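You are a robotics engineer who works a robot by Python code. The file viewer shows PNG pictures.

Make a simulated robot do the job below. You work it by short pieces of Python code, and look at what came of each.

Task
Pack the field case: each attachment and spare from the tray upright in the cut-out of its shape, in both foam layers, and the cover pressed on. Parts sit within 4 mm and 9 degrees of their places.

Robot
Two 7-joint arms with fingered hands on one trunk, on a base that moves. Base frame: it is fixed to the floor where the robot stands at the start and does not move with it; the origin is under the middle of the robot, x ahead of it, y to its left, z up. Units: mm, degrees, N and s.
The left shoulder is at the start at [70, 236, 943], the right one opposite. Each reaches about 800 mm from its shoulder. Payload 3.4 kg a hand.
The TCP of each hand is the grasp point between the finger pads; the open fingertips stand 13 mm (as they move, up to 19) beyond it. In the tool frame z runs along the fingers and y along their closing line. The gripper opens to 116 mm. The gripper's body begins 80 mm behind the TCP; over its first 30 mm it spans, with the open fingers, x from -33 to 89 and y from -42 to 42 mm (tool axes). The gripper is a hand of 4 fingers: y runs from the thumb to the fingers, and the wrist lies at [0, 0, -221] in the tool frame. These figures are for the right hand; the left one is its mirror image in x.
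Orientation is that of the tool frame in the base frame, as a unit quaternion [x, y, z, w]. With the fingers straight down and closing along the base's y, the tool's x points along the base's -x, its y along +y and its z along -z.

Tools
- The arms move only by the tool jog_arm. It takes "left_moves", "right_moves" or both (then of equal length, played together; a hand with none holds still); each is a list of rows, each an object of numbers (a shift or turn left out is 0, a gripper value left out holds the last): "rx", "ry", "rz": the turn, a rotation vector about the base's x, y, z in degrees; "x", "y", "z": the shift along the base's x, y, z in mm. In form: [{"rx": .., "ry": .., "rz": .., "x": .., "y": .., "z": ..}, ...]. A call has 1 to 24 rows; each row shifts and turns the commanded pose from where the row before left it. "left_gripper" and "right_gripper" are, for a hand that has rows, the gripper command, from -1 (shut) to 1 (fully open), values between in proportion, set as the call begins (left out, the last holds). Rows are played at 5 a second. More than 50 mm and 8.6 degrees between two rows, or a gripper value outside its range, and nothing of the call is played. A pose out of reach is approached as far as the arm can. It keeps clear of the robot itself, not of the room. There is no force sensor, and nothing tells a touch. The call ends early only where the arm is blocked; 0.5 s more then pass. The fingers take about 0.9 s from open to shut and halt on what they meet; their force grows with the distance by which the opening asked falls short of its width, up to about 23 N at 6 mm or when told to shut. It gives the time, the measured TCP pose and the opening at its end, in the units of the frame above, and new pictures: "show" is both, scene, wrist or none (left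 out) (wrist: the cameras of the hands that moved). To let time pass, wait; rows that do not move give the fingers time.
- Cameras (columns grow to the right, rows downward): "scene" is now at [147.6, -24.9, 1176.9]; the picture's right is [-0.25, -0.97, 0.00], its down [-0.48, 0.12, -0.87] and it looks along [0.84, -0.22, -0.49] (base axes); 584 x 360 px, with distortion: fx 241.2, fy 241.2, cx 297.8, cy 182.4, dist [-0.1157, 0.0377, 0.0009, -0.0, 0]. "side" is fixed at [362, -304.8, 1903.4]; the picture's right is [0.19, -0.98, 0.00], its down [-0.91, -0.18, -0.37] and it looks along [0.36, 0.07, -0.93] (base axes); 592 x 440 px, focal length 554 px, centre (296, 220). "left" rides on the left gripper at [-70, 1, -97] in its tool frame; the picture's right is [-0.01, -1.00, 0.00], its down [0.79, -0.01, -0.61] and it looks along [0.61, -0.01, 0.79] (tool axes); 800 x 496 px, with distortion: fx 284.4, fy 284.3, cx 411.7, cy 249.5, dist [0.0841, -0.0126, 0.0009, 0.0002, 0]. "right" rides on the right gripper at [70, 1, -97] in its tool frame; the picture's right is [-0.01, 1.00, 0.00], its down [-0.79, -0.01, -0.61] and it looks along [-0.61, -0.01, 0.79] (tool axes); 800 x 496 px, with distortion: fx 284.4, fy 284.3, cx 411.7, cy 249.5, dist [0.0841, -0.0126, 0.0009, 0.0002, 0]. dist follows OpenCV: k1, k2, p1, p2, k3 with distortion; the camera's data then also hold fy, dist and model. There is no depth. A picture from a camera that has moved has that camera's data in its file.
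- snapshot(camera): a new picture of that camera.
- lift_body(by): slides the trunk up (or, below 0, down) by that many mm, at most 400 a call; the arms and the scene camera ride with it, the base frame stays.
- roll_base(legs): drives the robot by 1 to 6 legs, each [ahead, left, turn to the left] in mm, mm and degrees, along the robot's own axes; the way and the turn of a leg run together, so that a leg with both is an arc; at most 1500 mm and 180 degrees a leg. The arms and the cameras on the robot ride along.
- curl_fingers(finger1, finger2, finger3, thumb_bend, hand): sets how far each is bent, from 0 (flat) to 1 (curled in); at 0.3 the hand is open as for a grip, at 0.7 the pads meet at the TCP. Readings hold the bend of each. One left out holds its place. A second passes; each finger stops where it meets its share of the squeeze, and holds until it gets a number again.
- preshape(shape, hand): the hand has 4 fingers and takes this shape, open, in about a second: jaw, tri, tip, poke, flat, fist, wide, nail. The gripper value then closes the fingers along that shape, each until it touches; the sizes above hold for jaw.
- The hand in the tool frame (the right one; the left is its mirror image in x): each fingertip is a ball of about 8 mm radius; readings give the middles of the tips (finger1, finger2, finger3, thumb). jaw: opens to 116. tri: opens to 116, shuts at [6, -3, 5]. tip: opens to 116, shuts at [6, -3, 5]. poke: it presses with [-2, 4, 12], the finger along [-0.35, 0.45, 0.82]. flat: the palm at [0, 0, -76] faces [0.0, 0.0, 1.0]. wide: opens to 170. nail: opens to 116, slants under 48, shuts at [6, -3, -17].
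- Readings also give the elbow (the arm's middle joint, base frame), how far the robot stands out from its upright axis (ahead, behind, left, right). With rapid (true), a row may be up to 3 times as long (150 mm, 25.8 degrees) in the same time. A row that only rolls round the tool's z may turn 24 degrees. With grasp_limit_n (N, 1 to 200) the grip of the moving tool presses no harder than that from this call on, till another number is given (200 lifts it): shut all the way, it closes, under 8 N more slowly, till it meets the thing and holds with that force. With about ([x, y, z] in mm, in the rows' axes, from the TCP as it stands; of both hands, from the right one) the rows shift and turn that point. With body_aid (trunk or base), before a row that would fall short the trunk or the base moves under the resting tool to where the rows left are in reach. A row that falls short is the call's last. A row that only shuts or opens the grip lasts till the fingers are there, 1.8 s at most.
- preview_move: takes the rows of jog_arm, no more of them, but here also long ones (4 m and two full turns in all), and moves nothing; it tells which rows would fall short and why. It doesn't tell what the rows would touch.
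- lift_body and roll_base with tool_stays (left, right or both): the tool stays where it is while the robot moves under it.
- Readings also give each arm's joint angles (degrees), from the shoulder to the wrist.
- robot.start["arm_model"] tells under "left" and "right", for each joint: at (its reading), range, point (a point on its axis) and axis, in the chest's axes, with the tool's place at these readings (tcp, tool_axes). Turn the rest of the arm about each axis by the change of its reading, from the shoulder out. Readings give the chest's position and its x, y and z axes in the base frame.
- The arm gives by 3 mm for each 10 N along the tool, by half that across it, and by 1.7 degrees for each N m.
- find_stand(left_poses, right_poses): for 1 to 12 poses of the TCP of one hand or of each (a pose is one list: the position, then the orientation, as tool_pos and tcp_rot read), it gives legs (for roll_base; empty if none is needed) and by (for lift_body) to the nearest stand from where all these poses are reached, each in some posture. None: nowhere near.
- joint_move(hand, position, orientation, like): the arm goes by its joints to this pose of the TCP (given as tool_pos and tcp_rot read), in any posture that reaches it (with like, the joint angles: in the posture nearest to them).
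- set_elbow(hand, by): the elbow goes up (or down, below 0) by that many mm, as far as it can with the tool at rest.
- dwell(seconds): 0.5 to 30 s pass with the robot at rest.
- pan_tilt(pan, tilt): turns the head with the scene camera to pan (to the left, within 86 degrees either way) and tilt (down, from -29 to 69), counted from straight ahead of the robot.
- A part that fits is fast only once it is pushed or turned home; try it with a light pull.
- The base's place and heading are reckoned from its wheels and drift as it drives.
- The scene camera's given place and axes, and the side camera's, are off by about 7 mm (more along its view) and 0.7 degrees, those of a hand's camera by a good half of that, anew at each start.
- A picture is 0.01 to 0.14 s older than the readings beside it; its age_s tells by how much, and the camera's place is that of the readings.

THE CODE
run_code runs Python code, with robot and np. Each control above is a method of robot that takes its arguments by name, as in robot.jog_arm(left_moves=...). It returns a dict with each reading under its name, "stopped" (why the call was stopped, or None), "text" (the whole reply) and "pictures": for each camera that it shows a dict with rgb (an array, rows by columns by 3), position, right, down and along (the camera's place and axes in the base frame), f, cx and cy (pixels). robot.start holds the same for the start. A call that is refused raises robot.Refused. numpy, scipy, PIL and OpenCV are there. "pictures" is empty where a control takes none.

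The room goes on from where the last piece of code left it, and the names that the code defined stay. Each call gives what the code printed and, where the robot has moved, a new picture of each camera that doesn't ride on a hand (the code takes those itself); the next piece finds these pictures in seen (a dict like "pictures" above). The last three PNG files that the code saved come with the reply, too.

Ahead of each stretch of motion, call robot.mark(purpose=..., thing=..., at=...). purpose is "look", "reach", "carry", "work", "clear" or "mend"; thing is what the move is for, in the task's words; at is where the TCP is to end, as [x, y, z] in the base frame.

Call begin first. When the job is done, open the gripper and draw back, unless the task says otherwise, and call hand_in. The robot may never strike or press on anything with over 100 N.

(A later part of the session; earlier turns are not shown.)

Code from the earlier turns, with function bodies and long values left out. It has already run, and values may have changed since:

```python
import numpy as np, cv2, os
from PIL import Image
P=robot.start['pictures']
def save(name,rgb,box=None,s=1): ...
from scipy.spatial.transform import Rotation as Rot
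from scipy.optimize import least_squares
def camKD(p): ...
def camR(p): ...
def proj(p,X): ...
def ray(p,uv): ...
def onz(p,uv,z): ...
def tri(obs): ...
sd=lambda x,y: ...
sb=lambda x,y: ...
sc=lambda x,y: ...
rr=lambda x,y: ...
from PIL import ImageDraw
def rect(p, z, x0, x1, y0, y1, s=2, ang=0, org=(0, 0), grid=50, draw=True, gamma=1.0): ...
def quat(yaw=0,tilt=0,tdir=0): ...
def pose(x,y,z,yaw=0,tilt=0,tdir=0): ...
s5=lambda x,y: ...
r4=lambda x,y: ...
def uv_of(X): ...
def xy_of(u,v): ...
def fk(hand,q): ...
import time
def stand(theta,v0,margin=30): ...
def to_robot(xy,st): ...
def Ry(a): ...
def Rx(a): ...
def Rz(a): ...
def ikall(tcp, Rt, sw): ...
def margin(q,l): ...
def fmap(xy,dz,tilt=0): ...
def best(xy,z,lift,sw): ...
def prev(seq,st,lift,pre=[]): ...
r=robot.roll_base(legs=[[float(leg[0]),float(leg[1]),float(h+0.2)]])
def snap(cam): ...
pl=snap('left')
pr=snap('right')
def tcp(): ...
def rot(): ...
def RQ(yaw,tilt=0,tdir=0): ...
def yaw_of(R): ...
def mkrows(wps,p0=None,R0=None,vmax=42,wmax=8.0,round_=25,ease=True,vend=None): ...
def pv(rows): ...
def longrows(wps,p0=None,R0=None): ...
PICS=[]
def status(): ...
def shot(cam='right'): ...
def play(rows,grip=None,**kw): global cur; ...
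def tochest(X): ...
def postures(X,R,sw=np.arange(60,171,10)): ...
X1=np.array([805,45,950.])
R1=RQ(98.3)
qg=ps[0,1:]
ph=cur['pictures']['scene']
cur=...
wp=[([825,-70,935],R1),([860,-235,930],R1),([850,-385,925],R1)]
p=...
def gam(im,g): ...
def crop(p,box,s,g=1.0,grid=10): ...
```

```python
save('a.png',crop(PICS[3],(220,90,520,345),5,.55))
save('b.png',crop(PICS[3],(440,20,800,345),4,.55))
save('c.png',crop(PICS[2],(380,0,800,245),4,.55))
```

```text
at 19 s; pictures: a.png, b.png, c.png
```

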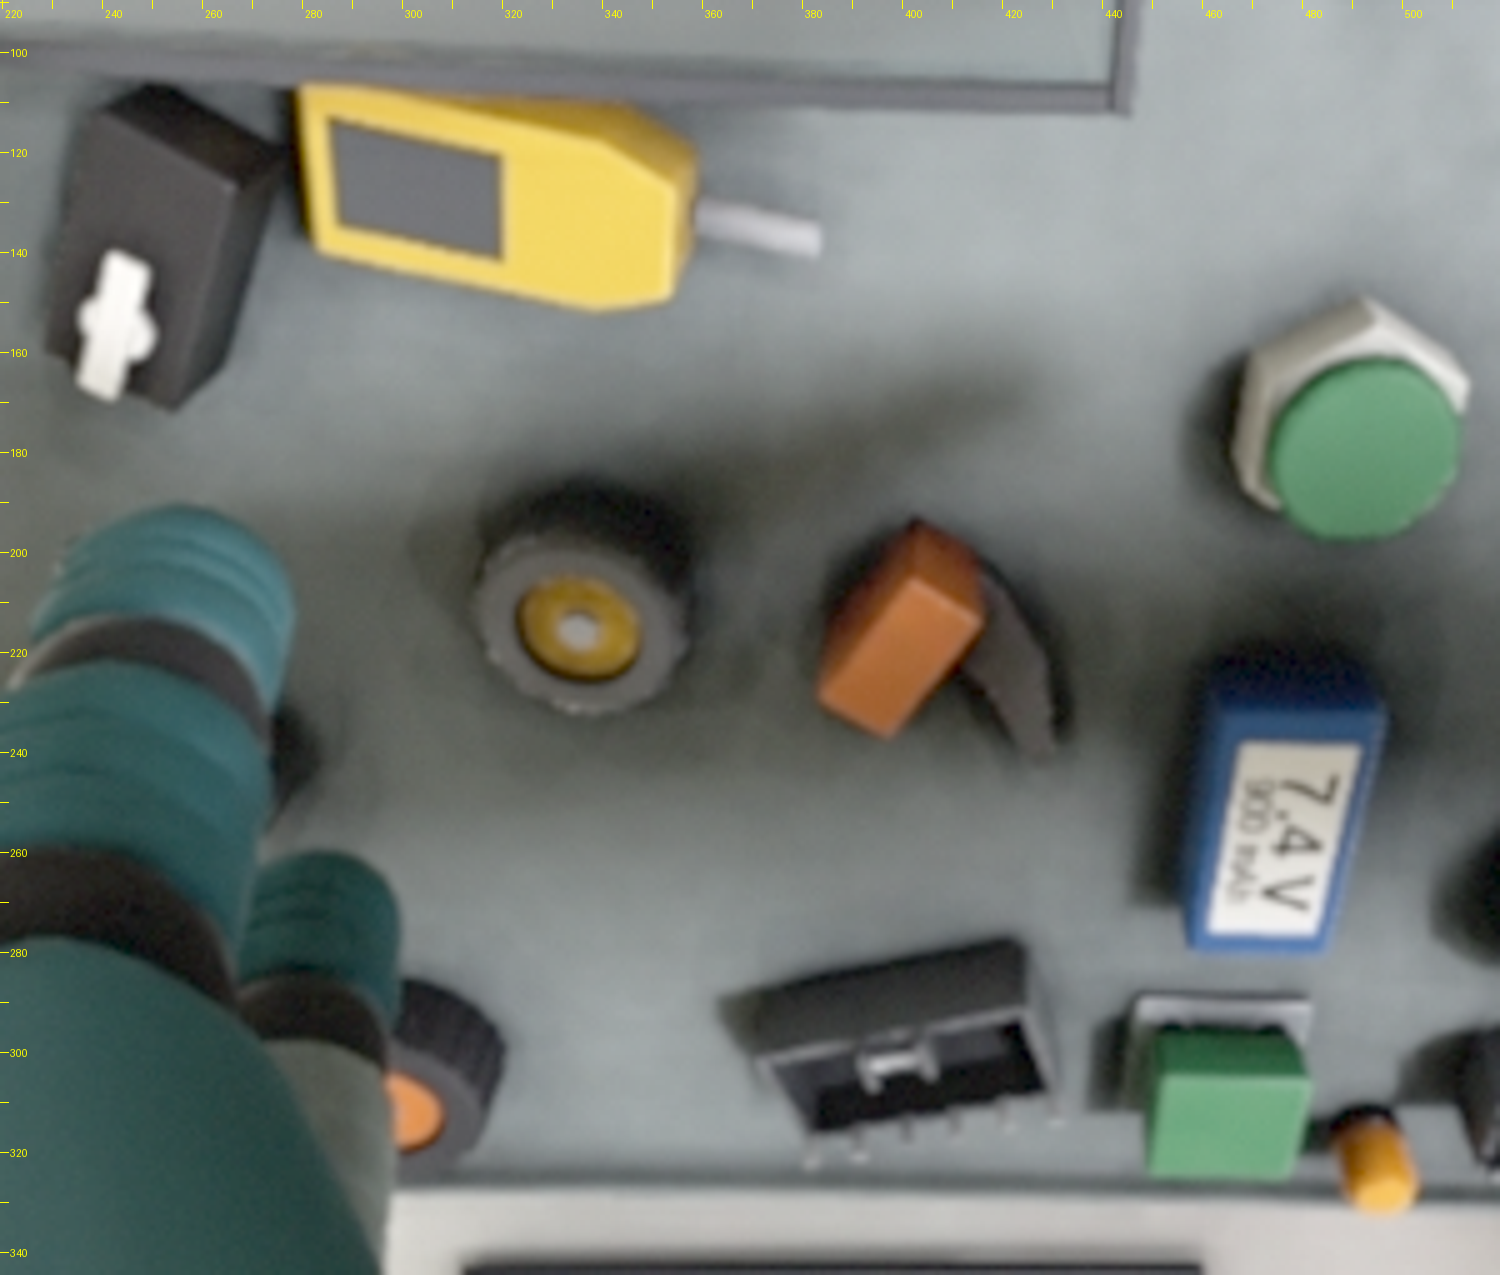

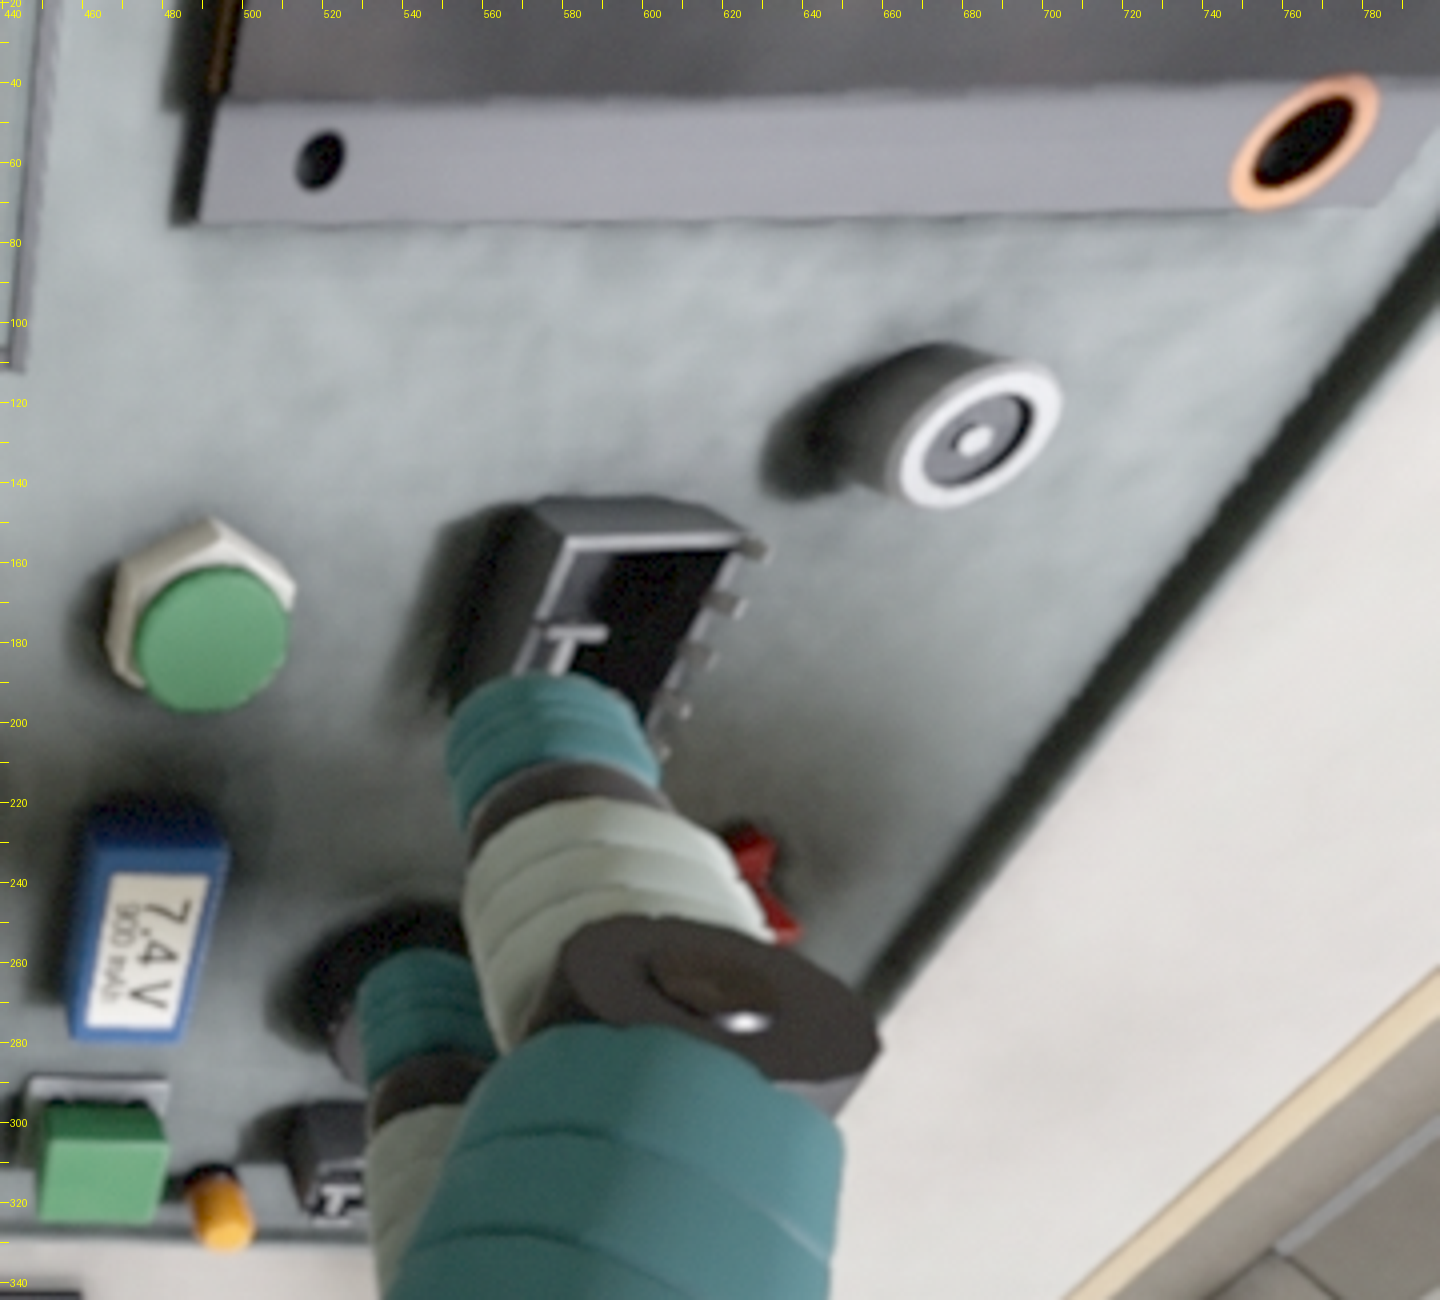

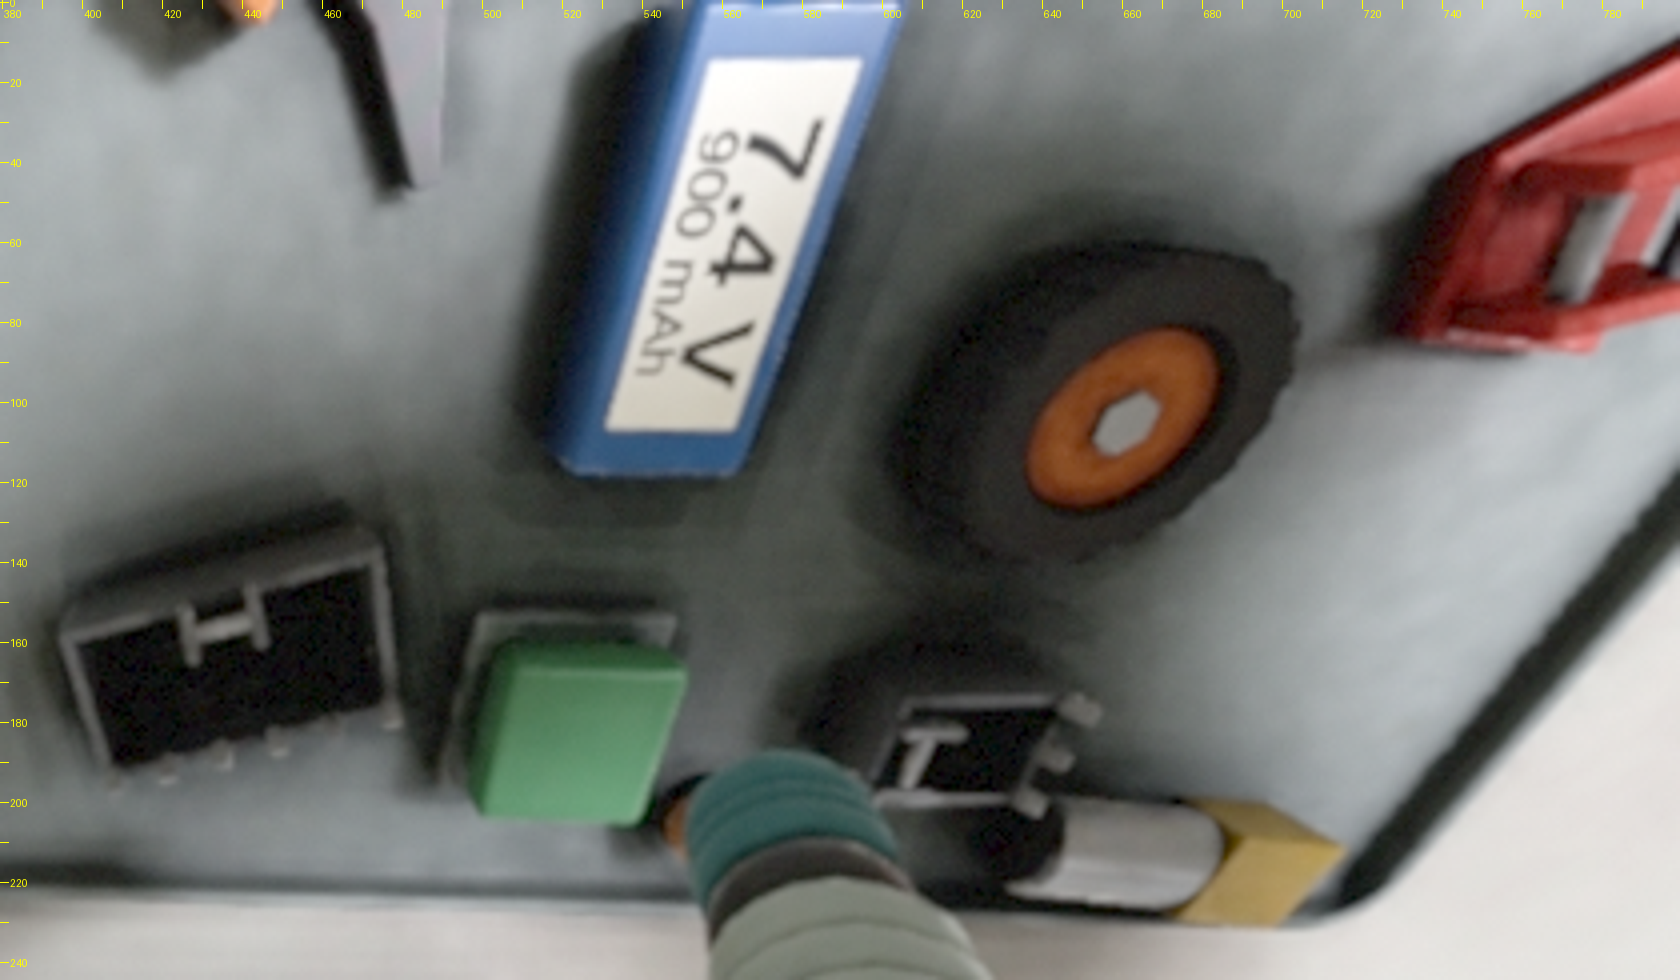

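```python
p=PICS[0]
tips=np.array([[19,66,5],[-19,66,5],[-19,-66,5],[19,-66,5.]])
def t2w(p,X): return p['tcp']+p['rot'].apply(X)
def sphere_outline(p,C,r,n=60):
    d=C-p['position'];L=np.linalg.norm(d);d/=L
    a=np.cross(d,[0.3,0.5,1]);a/=np.linalg.norm(a);b=np.cross(d,a)
    t=np.linspace(0,2*np.pi,n)
    return proj(p,C-d*r*r/L+r*np.sqrt(1-r*r/L/L)*(np.cos(t)[:,None]*a+np.sin(t)[:,None]*b))
def over(p,box,s,polys,g=.6,col=(255,0,0),pts=[]):
    im=Image.fromarray(crop(p,box,s,g)); d=ImageDraw.Draw(im)
    f=lambda q:[tuple(a) for a in (np.asarray(q)+.5-box[:2])*s]
    for q in polys:
        if isinstance(q,tuple): d.line(f(q[0]),fill=q[1],width=1)
        else: d.line(f(q),fill=col,width=1)
    for q in f(pts) if len(pts) else []: d.ellipse([q[0]-2,q[1]-2,q[0]+2,q[1]+2],fill=(0,255,0))
    return np.array(im)
ol=[sphere_outline(p,t2w(p,t),8) for t in tips]
save('a.png',np.hstack([over(p,(205,175,315,310),7,ol,.8),over(p,(515,175,625,310),7,ol,.8)]))
for q in PICS: print(q['rot'].inv().apply(q['position']-q['tcp']),q['tips'].tolist())
```

```text
[ 69.87   1.51 -97.6 ] [[18.6, 65.8, 4.9], [-19.1, 65.7, 3.9], [-19.4, -65.4, 5.6], [18.8, -66.2, 5.4]]
[ 72.6    0.09 -96.81] [[18.6, 65.8, 4.9], [-19.1, 65.7, 3.9], [-19.4, -65.4, 5.6], [18.8, -66.2, 5.4]]
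[ 70.35   0.34 -97.49] [[18.6, 65.8, 4.9], [-19.1, 65.7, 3.9], [-19.4, -65.4, 5.6], [18.8, -66.2, 5.4]]
[ 70.65  -0.92 -98.08] [[18.6, 65.8, 4.9], [-19.1, 65.7, 3.9], [-19.4, -65.4, 5.6], [18.8, -66.2, 5.4]]
at 19 s; pictures: a.png
```

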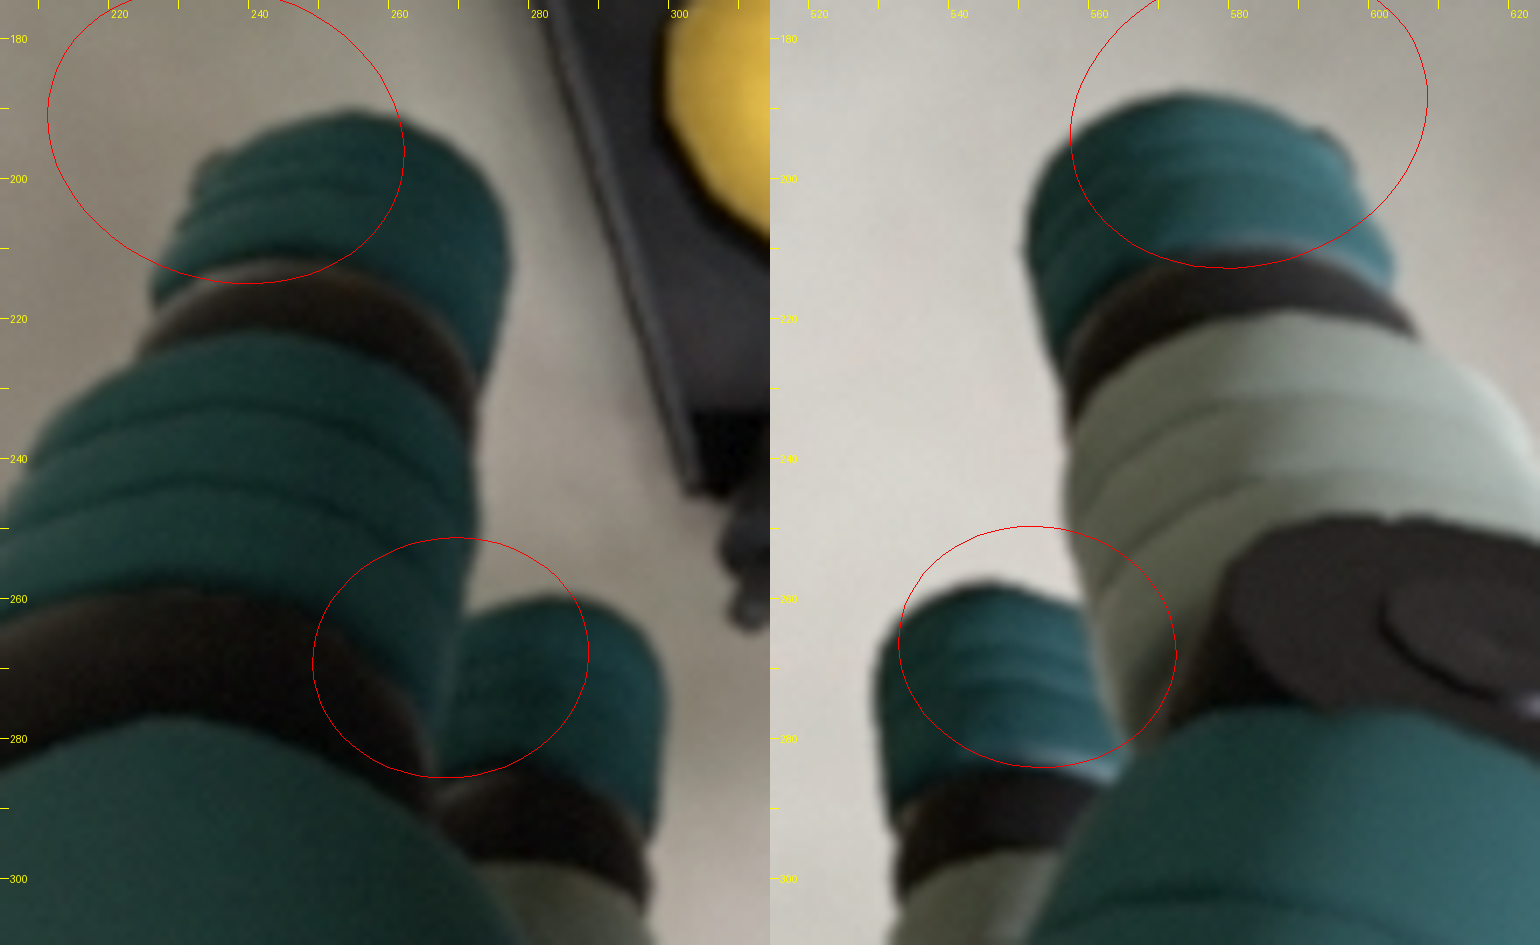

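```python
for i in range(2):
    r=robot.snapshot(camera='right'); q=r['pictures']['right']
    Rq=Rot.from_quat(r['right_tcp_rot'])
    print(r['clock'],r['right_tool_pos'],r['right_tcp_rot'],q['position'],Rq.inv().apply(q['position']-np.array(r['right_tool_pos'])),Rq.inv().apply(camR(q)).round(4).tolist())
print(cur['right_tool_pos'],PICS[3]['position'])
for k in ('right',):
    q=P[k];Rq=Rot.from_quat(robot.start['right_tcp_rot']);print(Rq.inv().apply(q['position']-np.array(robot.start['right_tool_pos'])),Rq.inv().apply(camR(q)).round(4).tolist())
```

```text
Traceback (most recent call last):
  File "code22", line 4, in <module>
    Rq=Rot.from_quat(r['right_tcp_rot'])
                     ~^^^^^^^^^^^^^^^^^
KeyError: 'right_tcp_rot'
at 19 s; pictures: none, as the robot has not moved
```

```python
print(r.keys(), r['text'])
for i in range(3):
    q=snap('right'); print(q['position'],q['right'],q['down'],q['along'],q['age_s'],np.abs(q['rgb'].astype(int)-PICS[3]['rgb']).mean())
print(cur['right_tool_pos'],PICS[3]['position'])
for q in PICS: print(q['rot'].inv().apply(camR(q)).round(4).tolist())
q=P['right'];Rq=Rot.from_quat(robot.start['right_tcp_rot']);print(Rq.inv().apply(q['position']-np.array(robot.start['right_tool_pos'])),Rq.inv().apply(camR(q)).round(4).tolist())
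```

```text
dict_keys(['stopped', 'text', 'taken', 'pictures']) taken
[ 860.4 -454.5 1022.3] [-0.99 -0.13 -0.  ] [-0.11  0.79  0.61] [-0.08  0.6  -0.79] 0.048 2.341316364247312
[ 860.4 -454.5 1022.3] [-0.99 -0.13 -0.  ] [-0.11  0.79  0.61] [-0.08  0.6  -0.79] 0.048 11.593856686827957
[ 860.4 -454.5 1022.3] [-0.99 -0.13 -0.  ] [-0.11  0.79  0.61] [-0.08  0.6  -0.79] 0.048 5.911677587365592
[849.6, -384.7, 924.2] [ 860.4 -454.5 1022.3]
[[-0.0084, 1.0, 0.0014], [-0.7951, -0.0058, -0.6065], [-0.6064, -0.0062, 0.7951]]
[[-0.0091, 1.0, -0.0003], [-0.7942, -0.0074, -0.6077], [-0.6076, -0.0053, 0.7942]]
[[-0.0091, 1.0, 0.0023], [-0.7955, -0.0058, -0.6059], [-0.6059, -0.0074, 0.7955]]
[[-0.01, 0.9999, 0.0009], [-0.7944, -0.0074, -0.6074], [-0.6073, -0.0068, 0.7944]]
[ 68.89  -0.26 -95.46] [[-0.0115, 0.9999, -0.0012], [-0.7944, -0.0099, -0.6073], [-0.6073, -0.0061, 0.7945]]
at 19 s; pictures: none, as the robot has not moved
```

```python
MNOM=np.array([70.3,0.6,-97.1]); RNOM=np.mean([q['rot'].inv().apply(camR(q)) for q in PICS],0); u_,s_,v_=np.linalg.svd(RNOM); RNOM=u_@v_  # rows: cam axes in tool
def handprior(p):
    R2=Rot.from_matrix(camR(p).T@RNOM); Rm=Rot.concatenate([p['rot'],R2]).mean()
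    return (p['tcp']+p['position']-Rm.apply(MNOM))/2,Rm
MOUNT=np.zeros(6)
def mkcam(p,dh=np.zeros(6),mount=None):
    mount=MOUNT if mount is None else mount
    if 'hp' not in p: p['hp']=handprior(p)
    t,R=p['hp']; t=t+dh[:3]; R=Rot.from_rotvec(np.radians(dh[3:]))*R
    A=R.apply(Rot.from_rotvec(np.radians(mount[3:])).apply(RNOM))
    q={k:p[k] for k in ('f','fy','cx','cy','dist','rgb')}
    q.update(position=t+R.apply(MNOM+mount[:3]),right=A[0],down=A[1],along=A[2],tcp=t,rot=R); return q
def toolcam(mount=None):
    p=dict(PICS[0]); p['hp']=(np.zeros(3),Rot.identity()); return mkcam(p,mount=mount)
def cz(o,s): return lambda x,y:np.array([o[0]+x/s-.5,o[1]+y/s-.5])
a0=cz((215,0),4);a1=cz((225,25),4);a2=cz((300,240),6);b2=cz((380,0),4);a3=cz((220,90),5);b3=cz((440,20),4)
OBS={}
def ob(name,*l,grp=None): 
    OBS.setdefault(name,{'o':[],'g':grp}); OBS[name]['o']+=list(l)
    if grp: OBS[name]['g']=grp
def o3(name,g,p0,p1,p2): ob(name,*[(i,f(*q)) for i,f,q in ((0,a0,p0),(1,a1,p1),(2,a2,p2)) if q],grp=g)
o3('LnR','top',(410,142),(494,745),(446,561)); o3('LfR','top',(482,552),(527,957),(466,736)); o3('LfLf','floor',(308,539),(392,940),(312,706))
o3('HfL','top',(609,529),(627,940),(583,719)); o3('HfR','top',(769,527),(750,939),(718,720)); o3('HfRf','floor',(750,515),(735,924),(704,695))
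o3('PfL','top',(917,574),(869,966),(855,744)); o3('PfR','top',(1049,574),(970,967),(967,746)); o3('PfRf','floor',(1025,561),(952,951),(948,721))
o3('SnL','top',(620,728),(630,1055),(573,822)); o3('SnR','top',(779,730),(757,1056),(720,823)); o3('SfR','top',(780,832),(758,1121),(720,882)); o3('SfRf','floor',(763,816),(743,1102),(708,855))
o3('TnR','top',(1041,682),(965,1034),(958,812)); o3('TnL','top',(893,726),(849,1056),(828,830)); o3('TfR','top',(1013,868),(947,1143),None)
o3('WnL','top',None,(886,393),(871,312)); o3('WfL','top',None,(872,633),(859,484)); o3('WfR','top',None,(1049,631),(1046,484)); o3('WfRf','floor',None,(1023,615),(1022,452))
o3('QnR','top',None,(455,403),(437,317)); o3('QfR','top',None,(490,623),(455,468)); o3('QfLf','floor',None,(296,602),(244,441))
o3('baseFR','base',None,(41,63),(77,76)); o3('baseNR','base',None,(1257,72),(1222,87))
o3('pinNL','pin',(1010,1047),(945,1307),None); o3('pinFL','pin',(389,1048),(440,1311),None); o3('pinFR','pin',None,(125,255),(186,371)); o3('pinNR','pin',None,(1136,262),(1108,381))
for n,q2,q3 in [('lab1',(709,60),(1240,741)),('lab2',(863,59),(1361,744)),('lab3',(736,431),(1314,936)),('lab4',(604,430),(1207,933))]: ob(n,(2,b2(*q2)),(3,a3(*q3)),grp='batt')
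for n,q2,q3 in [('g1',(524,673),(1163,1076)),('g2',(686,672),(1310,1078)),('g3',(645,824),(1287,1178)),('g4',(488,818),(1151,1175))]: ob(n,(2,b2(*q2)),(3,a3(*q3)),grp='gsq')
for n,q2,q3 in [('gp1',(478,614),(1137,997)),('gp2',(677,614),(1310,998))]: ob(n,(2,b2(*q2)),(3,a3(*q3)),grp='gplate')
for n,q2,q3 in [('lb1',(62,636),(757,1060)),('lb2',(381,549),(1030,1006))]: ob(n,(2,b2(*q2)),(3,a3(*q3)),grp='lbtop')
ob('hooktip',(2,b2(425,187)),(3,a3(1043,755)))
fl=cz((205,175),7); fr=lambda x,y:cz((515,175),7)(x-770,y)
FO=[(3,[fl(*a) for a in [(260,138),(300,118),(352,108),(400,117),(450,142),(490,180),(508,230)]]),
(2,[fl(*a) for a in [(470,618),(510,603),(555,594),(600,603),(640,632),(662,672)]]),
(0,[fr(*a) for a in [(1290,125),(1240,100),(1185,91),(1130,100),(1080,128),(1045,165),(1027,215)]]),
(1,[fr(*a) for a in [(1075,602),(1035,587),(990,579),(945,588),(900,618),(878,660)]])]
DH={}; PTS={}; GZ={}
def BA(use_f=1.0,verbose=True):
    global MOUNT
    names=list(OBS); pis=sorted({i for n in names for i,_ in OBS[n]['o']}); grps=sorted({OBS[n]['g'] for n in names if OBS[n]['g']})
    cams={i:mkcam(PICS[i],DH.get(i,np.zeros(6))) for i in pis}
    X0=np.array([PTS[n] if n in PTS else tri([(cams[i],uv) for i,uv in OBS[n]['o']])[0] for n in names])
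    g0=[np.mean([X0[j,2] for j,n in enumerate(names) if OBS[n]['g']==g]) for g in grps]
    per={i:([j for j,n in enumerate(names) for ii,_ in OBS[n]['o'] if ii==i],np.array([uv for n in names for ii,uv in OBS[n]['o'] if ii==i])) for i in pis}
    gi=[(j,grps.index(OBS[n]['g'])) for j,n in enumerate(names) if OBS[n]['g']]; gj=np.array(gi)
    x0=np.r_[MOUNT,8.,np.concatenate([DH.get(i,np.zeros(6)) for i in pis]),g0,X0.ravel()]
    def unp(x):
        k=7+6*len(pis); return x[:6],x[6],x[7:k].reshape(-1,6),x[k:k+len(grps)],x[k+len(grps):].reshape(-1,3)
    def res(x,det=False):
        mo,rad,dh,gz,X=unp(x); out=[mo[:3]/4,mo[3:]/.4,[(rad-8)/.5],(dh/[.5,.5,.5,.07,.07,.07]).ravel(),(X[gj[:,0],2]-gz[gj[:,1]])/.1]; D={}
        for a,i in enumerate(pis):
            e=proj(mkcam(PICS[i],dh[a],mo),X[per[i][0]])-per[i][1]; out.append(e.ravel()/.5); D[i]=e
        c=toolcam(mo); fe=[]
        for k,uv in FO:
            d=ray(c,np.array(uv)); v=tips[k]-c['position']; fe.append(np.linalg.norm(np.cross(d,v),axis=1)-rad)
        fe=np.concatenate(fe); out.append(fe/.5*use_f)
        return (D,fe) if det else np.concatenate(out)
    s=least_squares(res,x0,loss='soft_l1',f_scale=2,x_scale='jac',max_nfev=25)
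    mo,rad,dh,gz,X=unp(s.x); MOUNT=mo
    for a,i in enumerate(pis): DH[i]=dh[a]
    for j,n in enumerate(names): PTS[n]=X[j]
    GZ.update(dict(zip(grps,gz)))
    D,fe=res(s.x,True)
    cov=np.linalg.inv(s.jac.T@s.jac)
    if verbose:
        print('mount',mo,'+-',np.sqrt(np.diag(cov))[:6],'rad',rad); print({g:round(z,1) for g,z in zip(grps,gz)})
        for i in pis:
            print(i,'dh',DH[i],'rms %.2f'%np.sqrt((D[i]**2).mean()),[(names[j],e.round(1).tolist()) for j,e in zip(per[i][0],D[i]) if np.abs(e).max()>1.2])
        print('finger res',fe)
def CAM(i): return mkcam(PICS[i],DH.get(i,np.zeros(6)))
t=time.time();BA();print(time.time()-t)
for n,v in PTS.items(): print(n,v.round(1),end='; ')
```

```text
mount [ 8.99 -1.17 -5.58 -0.12 -0.21 -0.06] +- [0.37 0.49 0.55 0.15 0.13 0.09] rad 7.60833981117694
{'base': np.float64(806.3), 'batt': np.float64(824.6), 'floor': np.float64(811.6), 'gplate': np.float64(807.9), 'gsq': np.float64(827.9), 'lbtop': np.float64(828.2), 'pin': np.float64(855.8), 'top': np.float64(817.9)}
0 dh [-0.05 -0.24 -0.3  -0.01  0.01 -0.01] rms 0.21 []
1 dh [ 0.18  0.49  0.62  0.08 -0.02 -0.02] rms 0.21 []
2 dh [ 0.14 -0.23 -0.44 -0.08 -0.02  0.01] rms 0.34 [('TnR', [0.9, -1.2])]
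3 dh [-0.28  0.01  0.17  0.01  0.02  0.04] rms 0.42 [('g3', [1.3, -0.2])]
finger res [-0.24 -0.27 -0.14 -0.22 -0.22 -0.07 -0.13  0.35  0.    0.16  0.14  0.   -0.05 -0.2  -0.33 -0.22 -0.11 -0.1  -0.01 -0.02  0.65  0.31  0.33  0.19  0.05 -0.12]
8.080289363861084
LnR [875.7 -17.3 817.9]; LfR [867.3  44.1 817.9]; LfLf [902.5  48.6 811.6]; HfL [842.5  35.8 817.9]; HfR [811.9  31.2 817.9]; HfRf [815.6  31.4 811.6]; PfL [780.8  36.  817.9]; PfR [755.   32.8 817.9]; PfRf [758.7  32.9 811.6]; SnL [839.   76.8 817.9]; SnR [804.5  72.5 817.9]; SfR [800.8  97.9 817.9]; SfRf [804.8  97.6 811.6]; TnR [750.5  55.3 817.9]; TnL [779.6  68.7 817.9]; TfR [744.5 100.1 817.9]; WnL [805.2 -99.4 817.9]; WfL [798.1 -53.8 817.9]; WfR [762.2 -58.9 817.9]; WfRf [766.3 -59.3 811.6]; QnR [882.  -87.  817.9]; QfR [876.2 -45.6 817.9]; QfLf [916.9 -41.2 811.6]; baseFR [ 946.2 -124.   806.3]; baseNR [ 754.8 -149.7  806.3]; pinNL [745.  124.2 855.7]; pinFL [883.1 143.  855.7]; pinFR [ 917.6 -110.   855.8]; pinNR [ 779.6 -128.6  855.8]; lab1 [ 794.6 -327.5  824.6]; lab2 [ 774.1 -329.8  824.6]; lab3 [ 768.8 -285.6  824.6]; lab4 [ 789.6 -283.3  824.6]; g1 [ 789.2 -244.3  827.9]; g2 [ 760.1 -248.1  827.8]; g3 [ 754.7 -217.3  827.9]; g4 [ 785.3 -214.3  827.9]; gp1 [ 793.9 -247.4  807.9]; gp2 [ 756.4 -252.3  807.9]; lb1 [ 873.8 -239.1  828.2]; lb2 [ 821.  -261.8  828.2]; hooktip [ 825.3 -309.5  809.4];
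at 19 s; pictures: none, as the robot has not moved
```

```python
cur=robot.preshape(shape='tip',hand='right'); print(cur['text'])
```

```text
clock: 20.1
left_tool_pos: [156.7, 232.5, 1300.2]
left_tcp_rot: [-0.622, 0.783, 0.0, -0.002]
left_finger_gap: 116.0
left_shape: jaw
left_bend: [0.3, 0.3, 0.3, 0.3]
left_fingertips: [[-18.6, 66.0, 4.5], [19.5, 66.8, 5.5], [19.0, -66.1, 5.2], [-18.9, -66.2, 4.8]]
left_joint angles: [133.3, 24.7, -93.5, 71.2, -55.5, 115.5, -36.7]
left_elbow: [-80.4, 103.7, 1378.2]
right_tool_pos: [849.6, -384.4, 924.1]
right_tcp_rot: [0.756, -0.654, 0.002, 0.0]
right_finger_gap: 115.7
right_shape: tip
right_bend: [0.3, 0.3, 0.3, 0.3]
right_fingertips: [[18.6, 65.8, 4.9], [-19.1, 65.7, 3.9], [-19.4, -65.4, 5.6], [18.8, -66.2, 5.4]]
right_joint angles: [-60.2, 33.1, 88.4, 85.9, -116.5, 102.2, 5.1]
right_elbow: [548.7, -429.6, 1094.6]
trunk travel left (down, up): [-709.0, 231.0]
robot x, y, heading: [179.1, -225.3, 76.8]
stands out: [536.0, 263.0, 390.0, 771.0]
chest position: [179.5, -223.6, 1202.0]
chest axes: [[0.2254, 0.9743, -0.0008], [-0.9743, 0.2254, 0.0014], [0.0016, 0.0005, 1.0]]
head pan, tilt: [-80.0, 50.0]
at 20 s; pictures: scene, side
```

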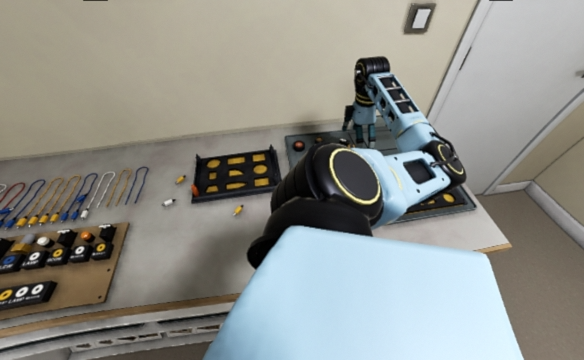

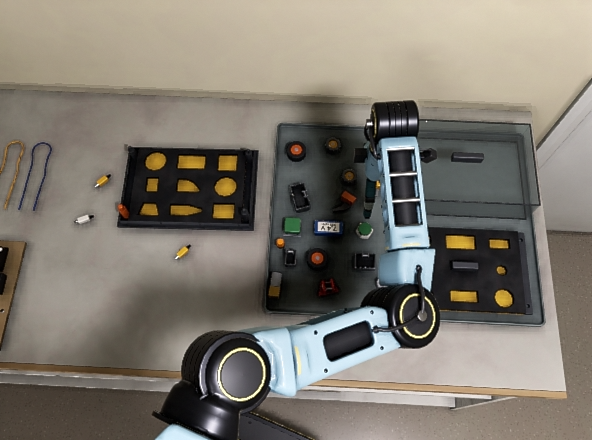

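```python
print(onz(CAM(3),np.array([b3(567,543),b3(742,535)]),828))
X=np.array([752,-386,885.]); R8=RQ(8.3)
print(postures(X,R8,np.array([100.,115,130])))
rows=mkrows([(X,R8)]); print(len(rows),pv(rows))
robot.mark(purpose='reach',thing='wide bucket',at=[752.,-386.,815.])
play(rows,grip=0.1); print(cur['right_fingertips'],cur['right_bend'])
p=shot(); save('a.png',gam(p['rgb'],.7),None,2)
```

```text
[[ 737.11 -407.92  828.  ]
 [ 709.54 -412.32  828.  ]]
[[ 100.    -73.6    13.98   78.67  108.82 -107.38   88.37  103.29]
 [ 115.    -60.7    12.03   83.71  108.82 -117.2    99.11   98.89]
 [ 130.    -47.74   11.22   89.05  108.82 -128.29  108.88   92.43]]
13 every row is in reach
t 23.1 tcp [752.0, -385.1, 885.9] yaw 8.3 tilt 0.3 gap 63.6 q [-48.7, 11.5, 88.7, 108.3, -127.3, 108.3, 93.0] elb [460.8, -420.5, 1028.9] chest z 1202.0 stopped None {}
[[18.9, 39.8, 4.9], [-18.8, 39.9, 4.6], [-18.5, -40.5, 5.1], [19.0, -40.2, 5.5]] [0.48, 0.48, 0.48, 0.48]
pic 4 right
at 23 s; pictures: scene, side, a.png
```

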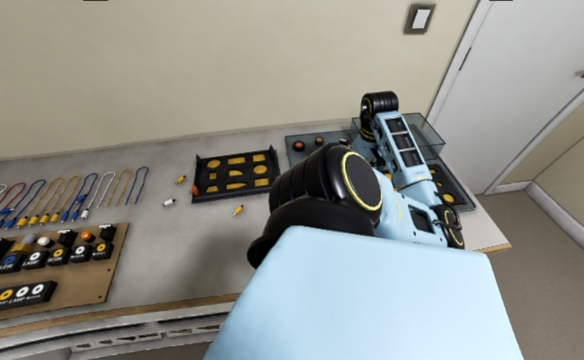

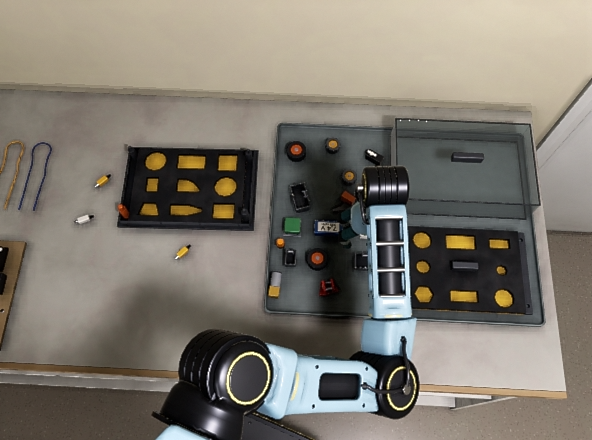

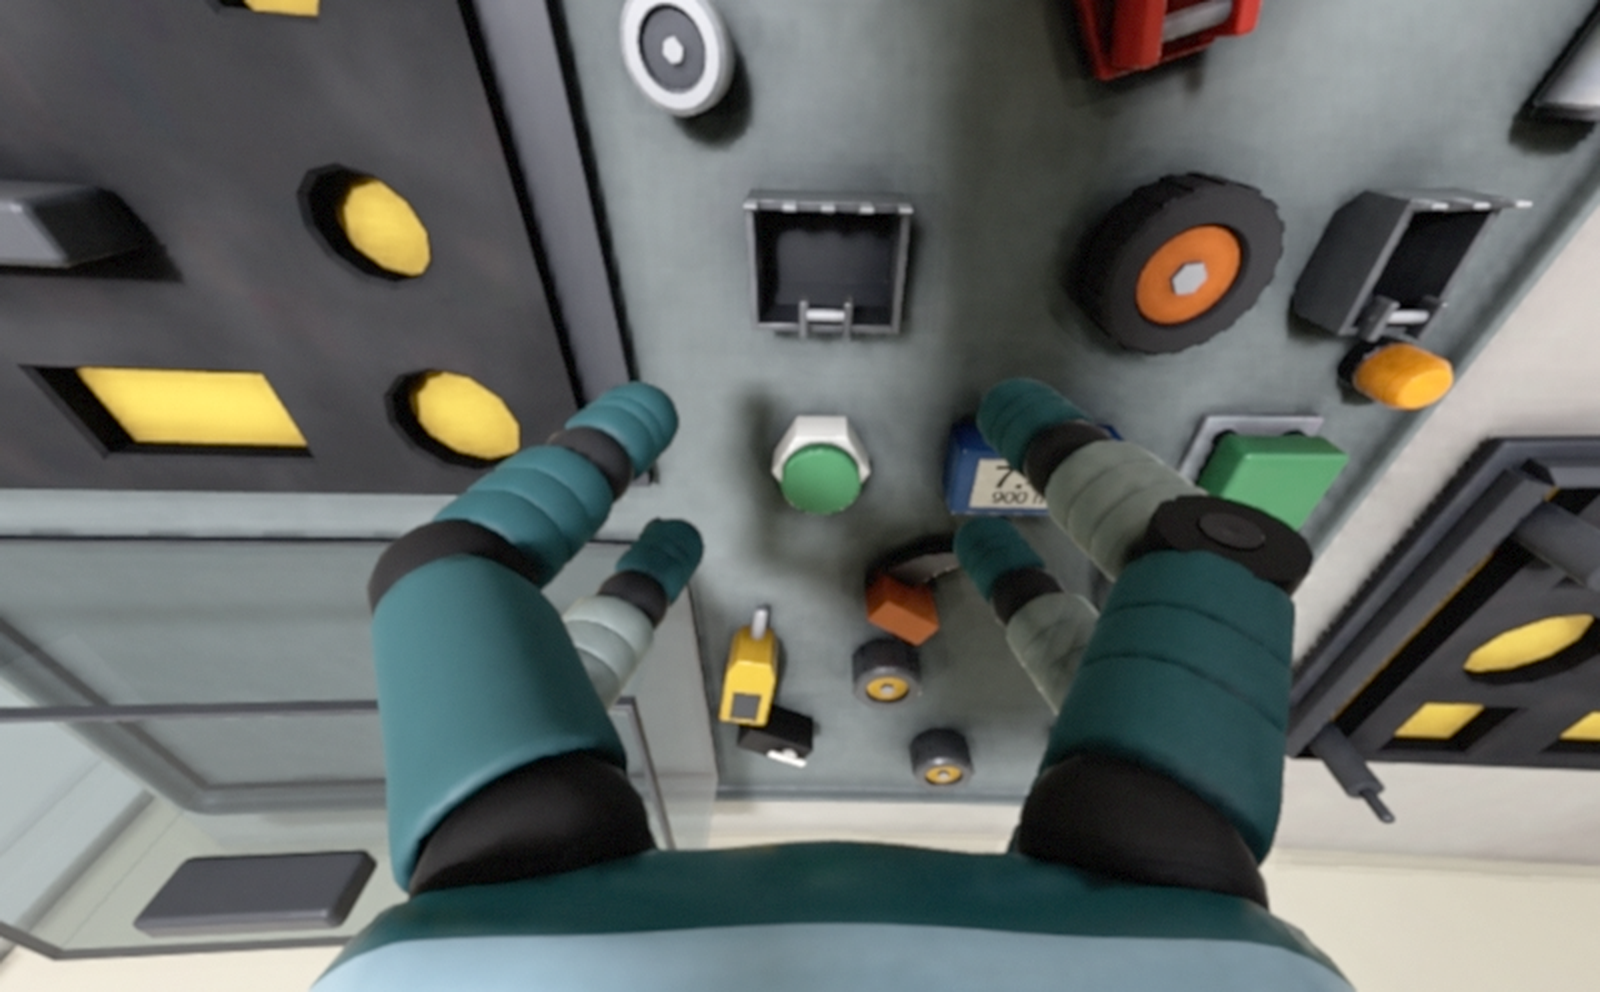

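```python
p=PICS[4]
save('a.png',crop(p,(290,0,550,270),5,.6))
save('b.png',crop(p,(520,70,800,420),4,.55))
save('c.png',crop(p,(290,180,530,410),6,.6))
```

```text
at 23 s; pictures: a.png, b.png, c.png
```

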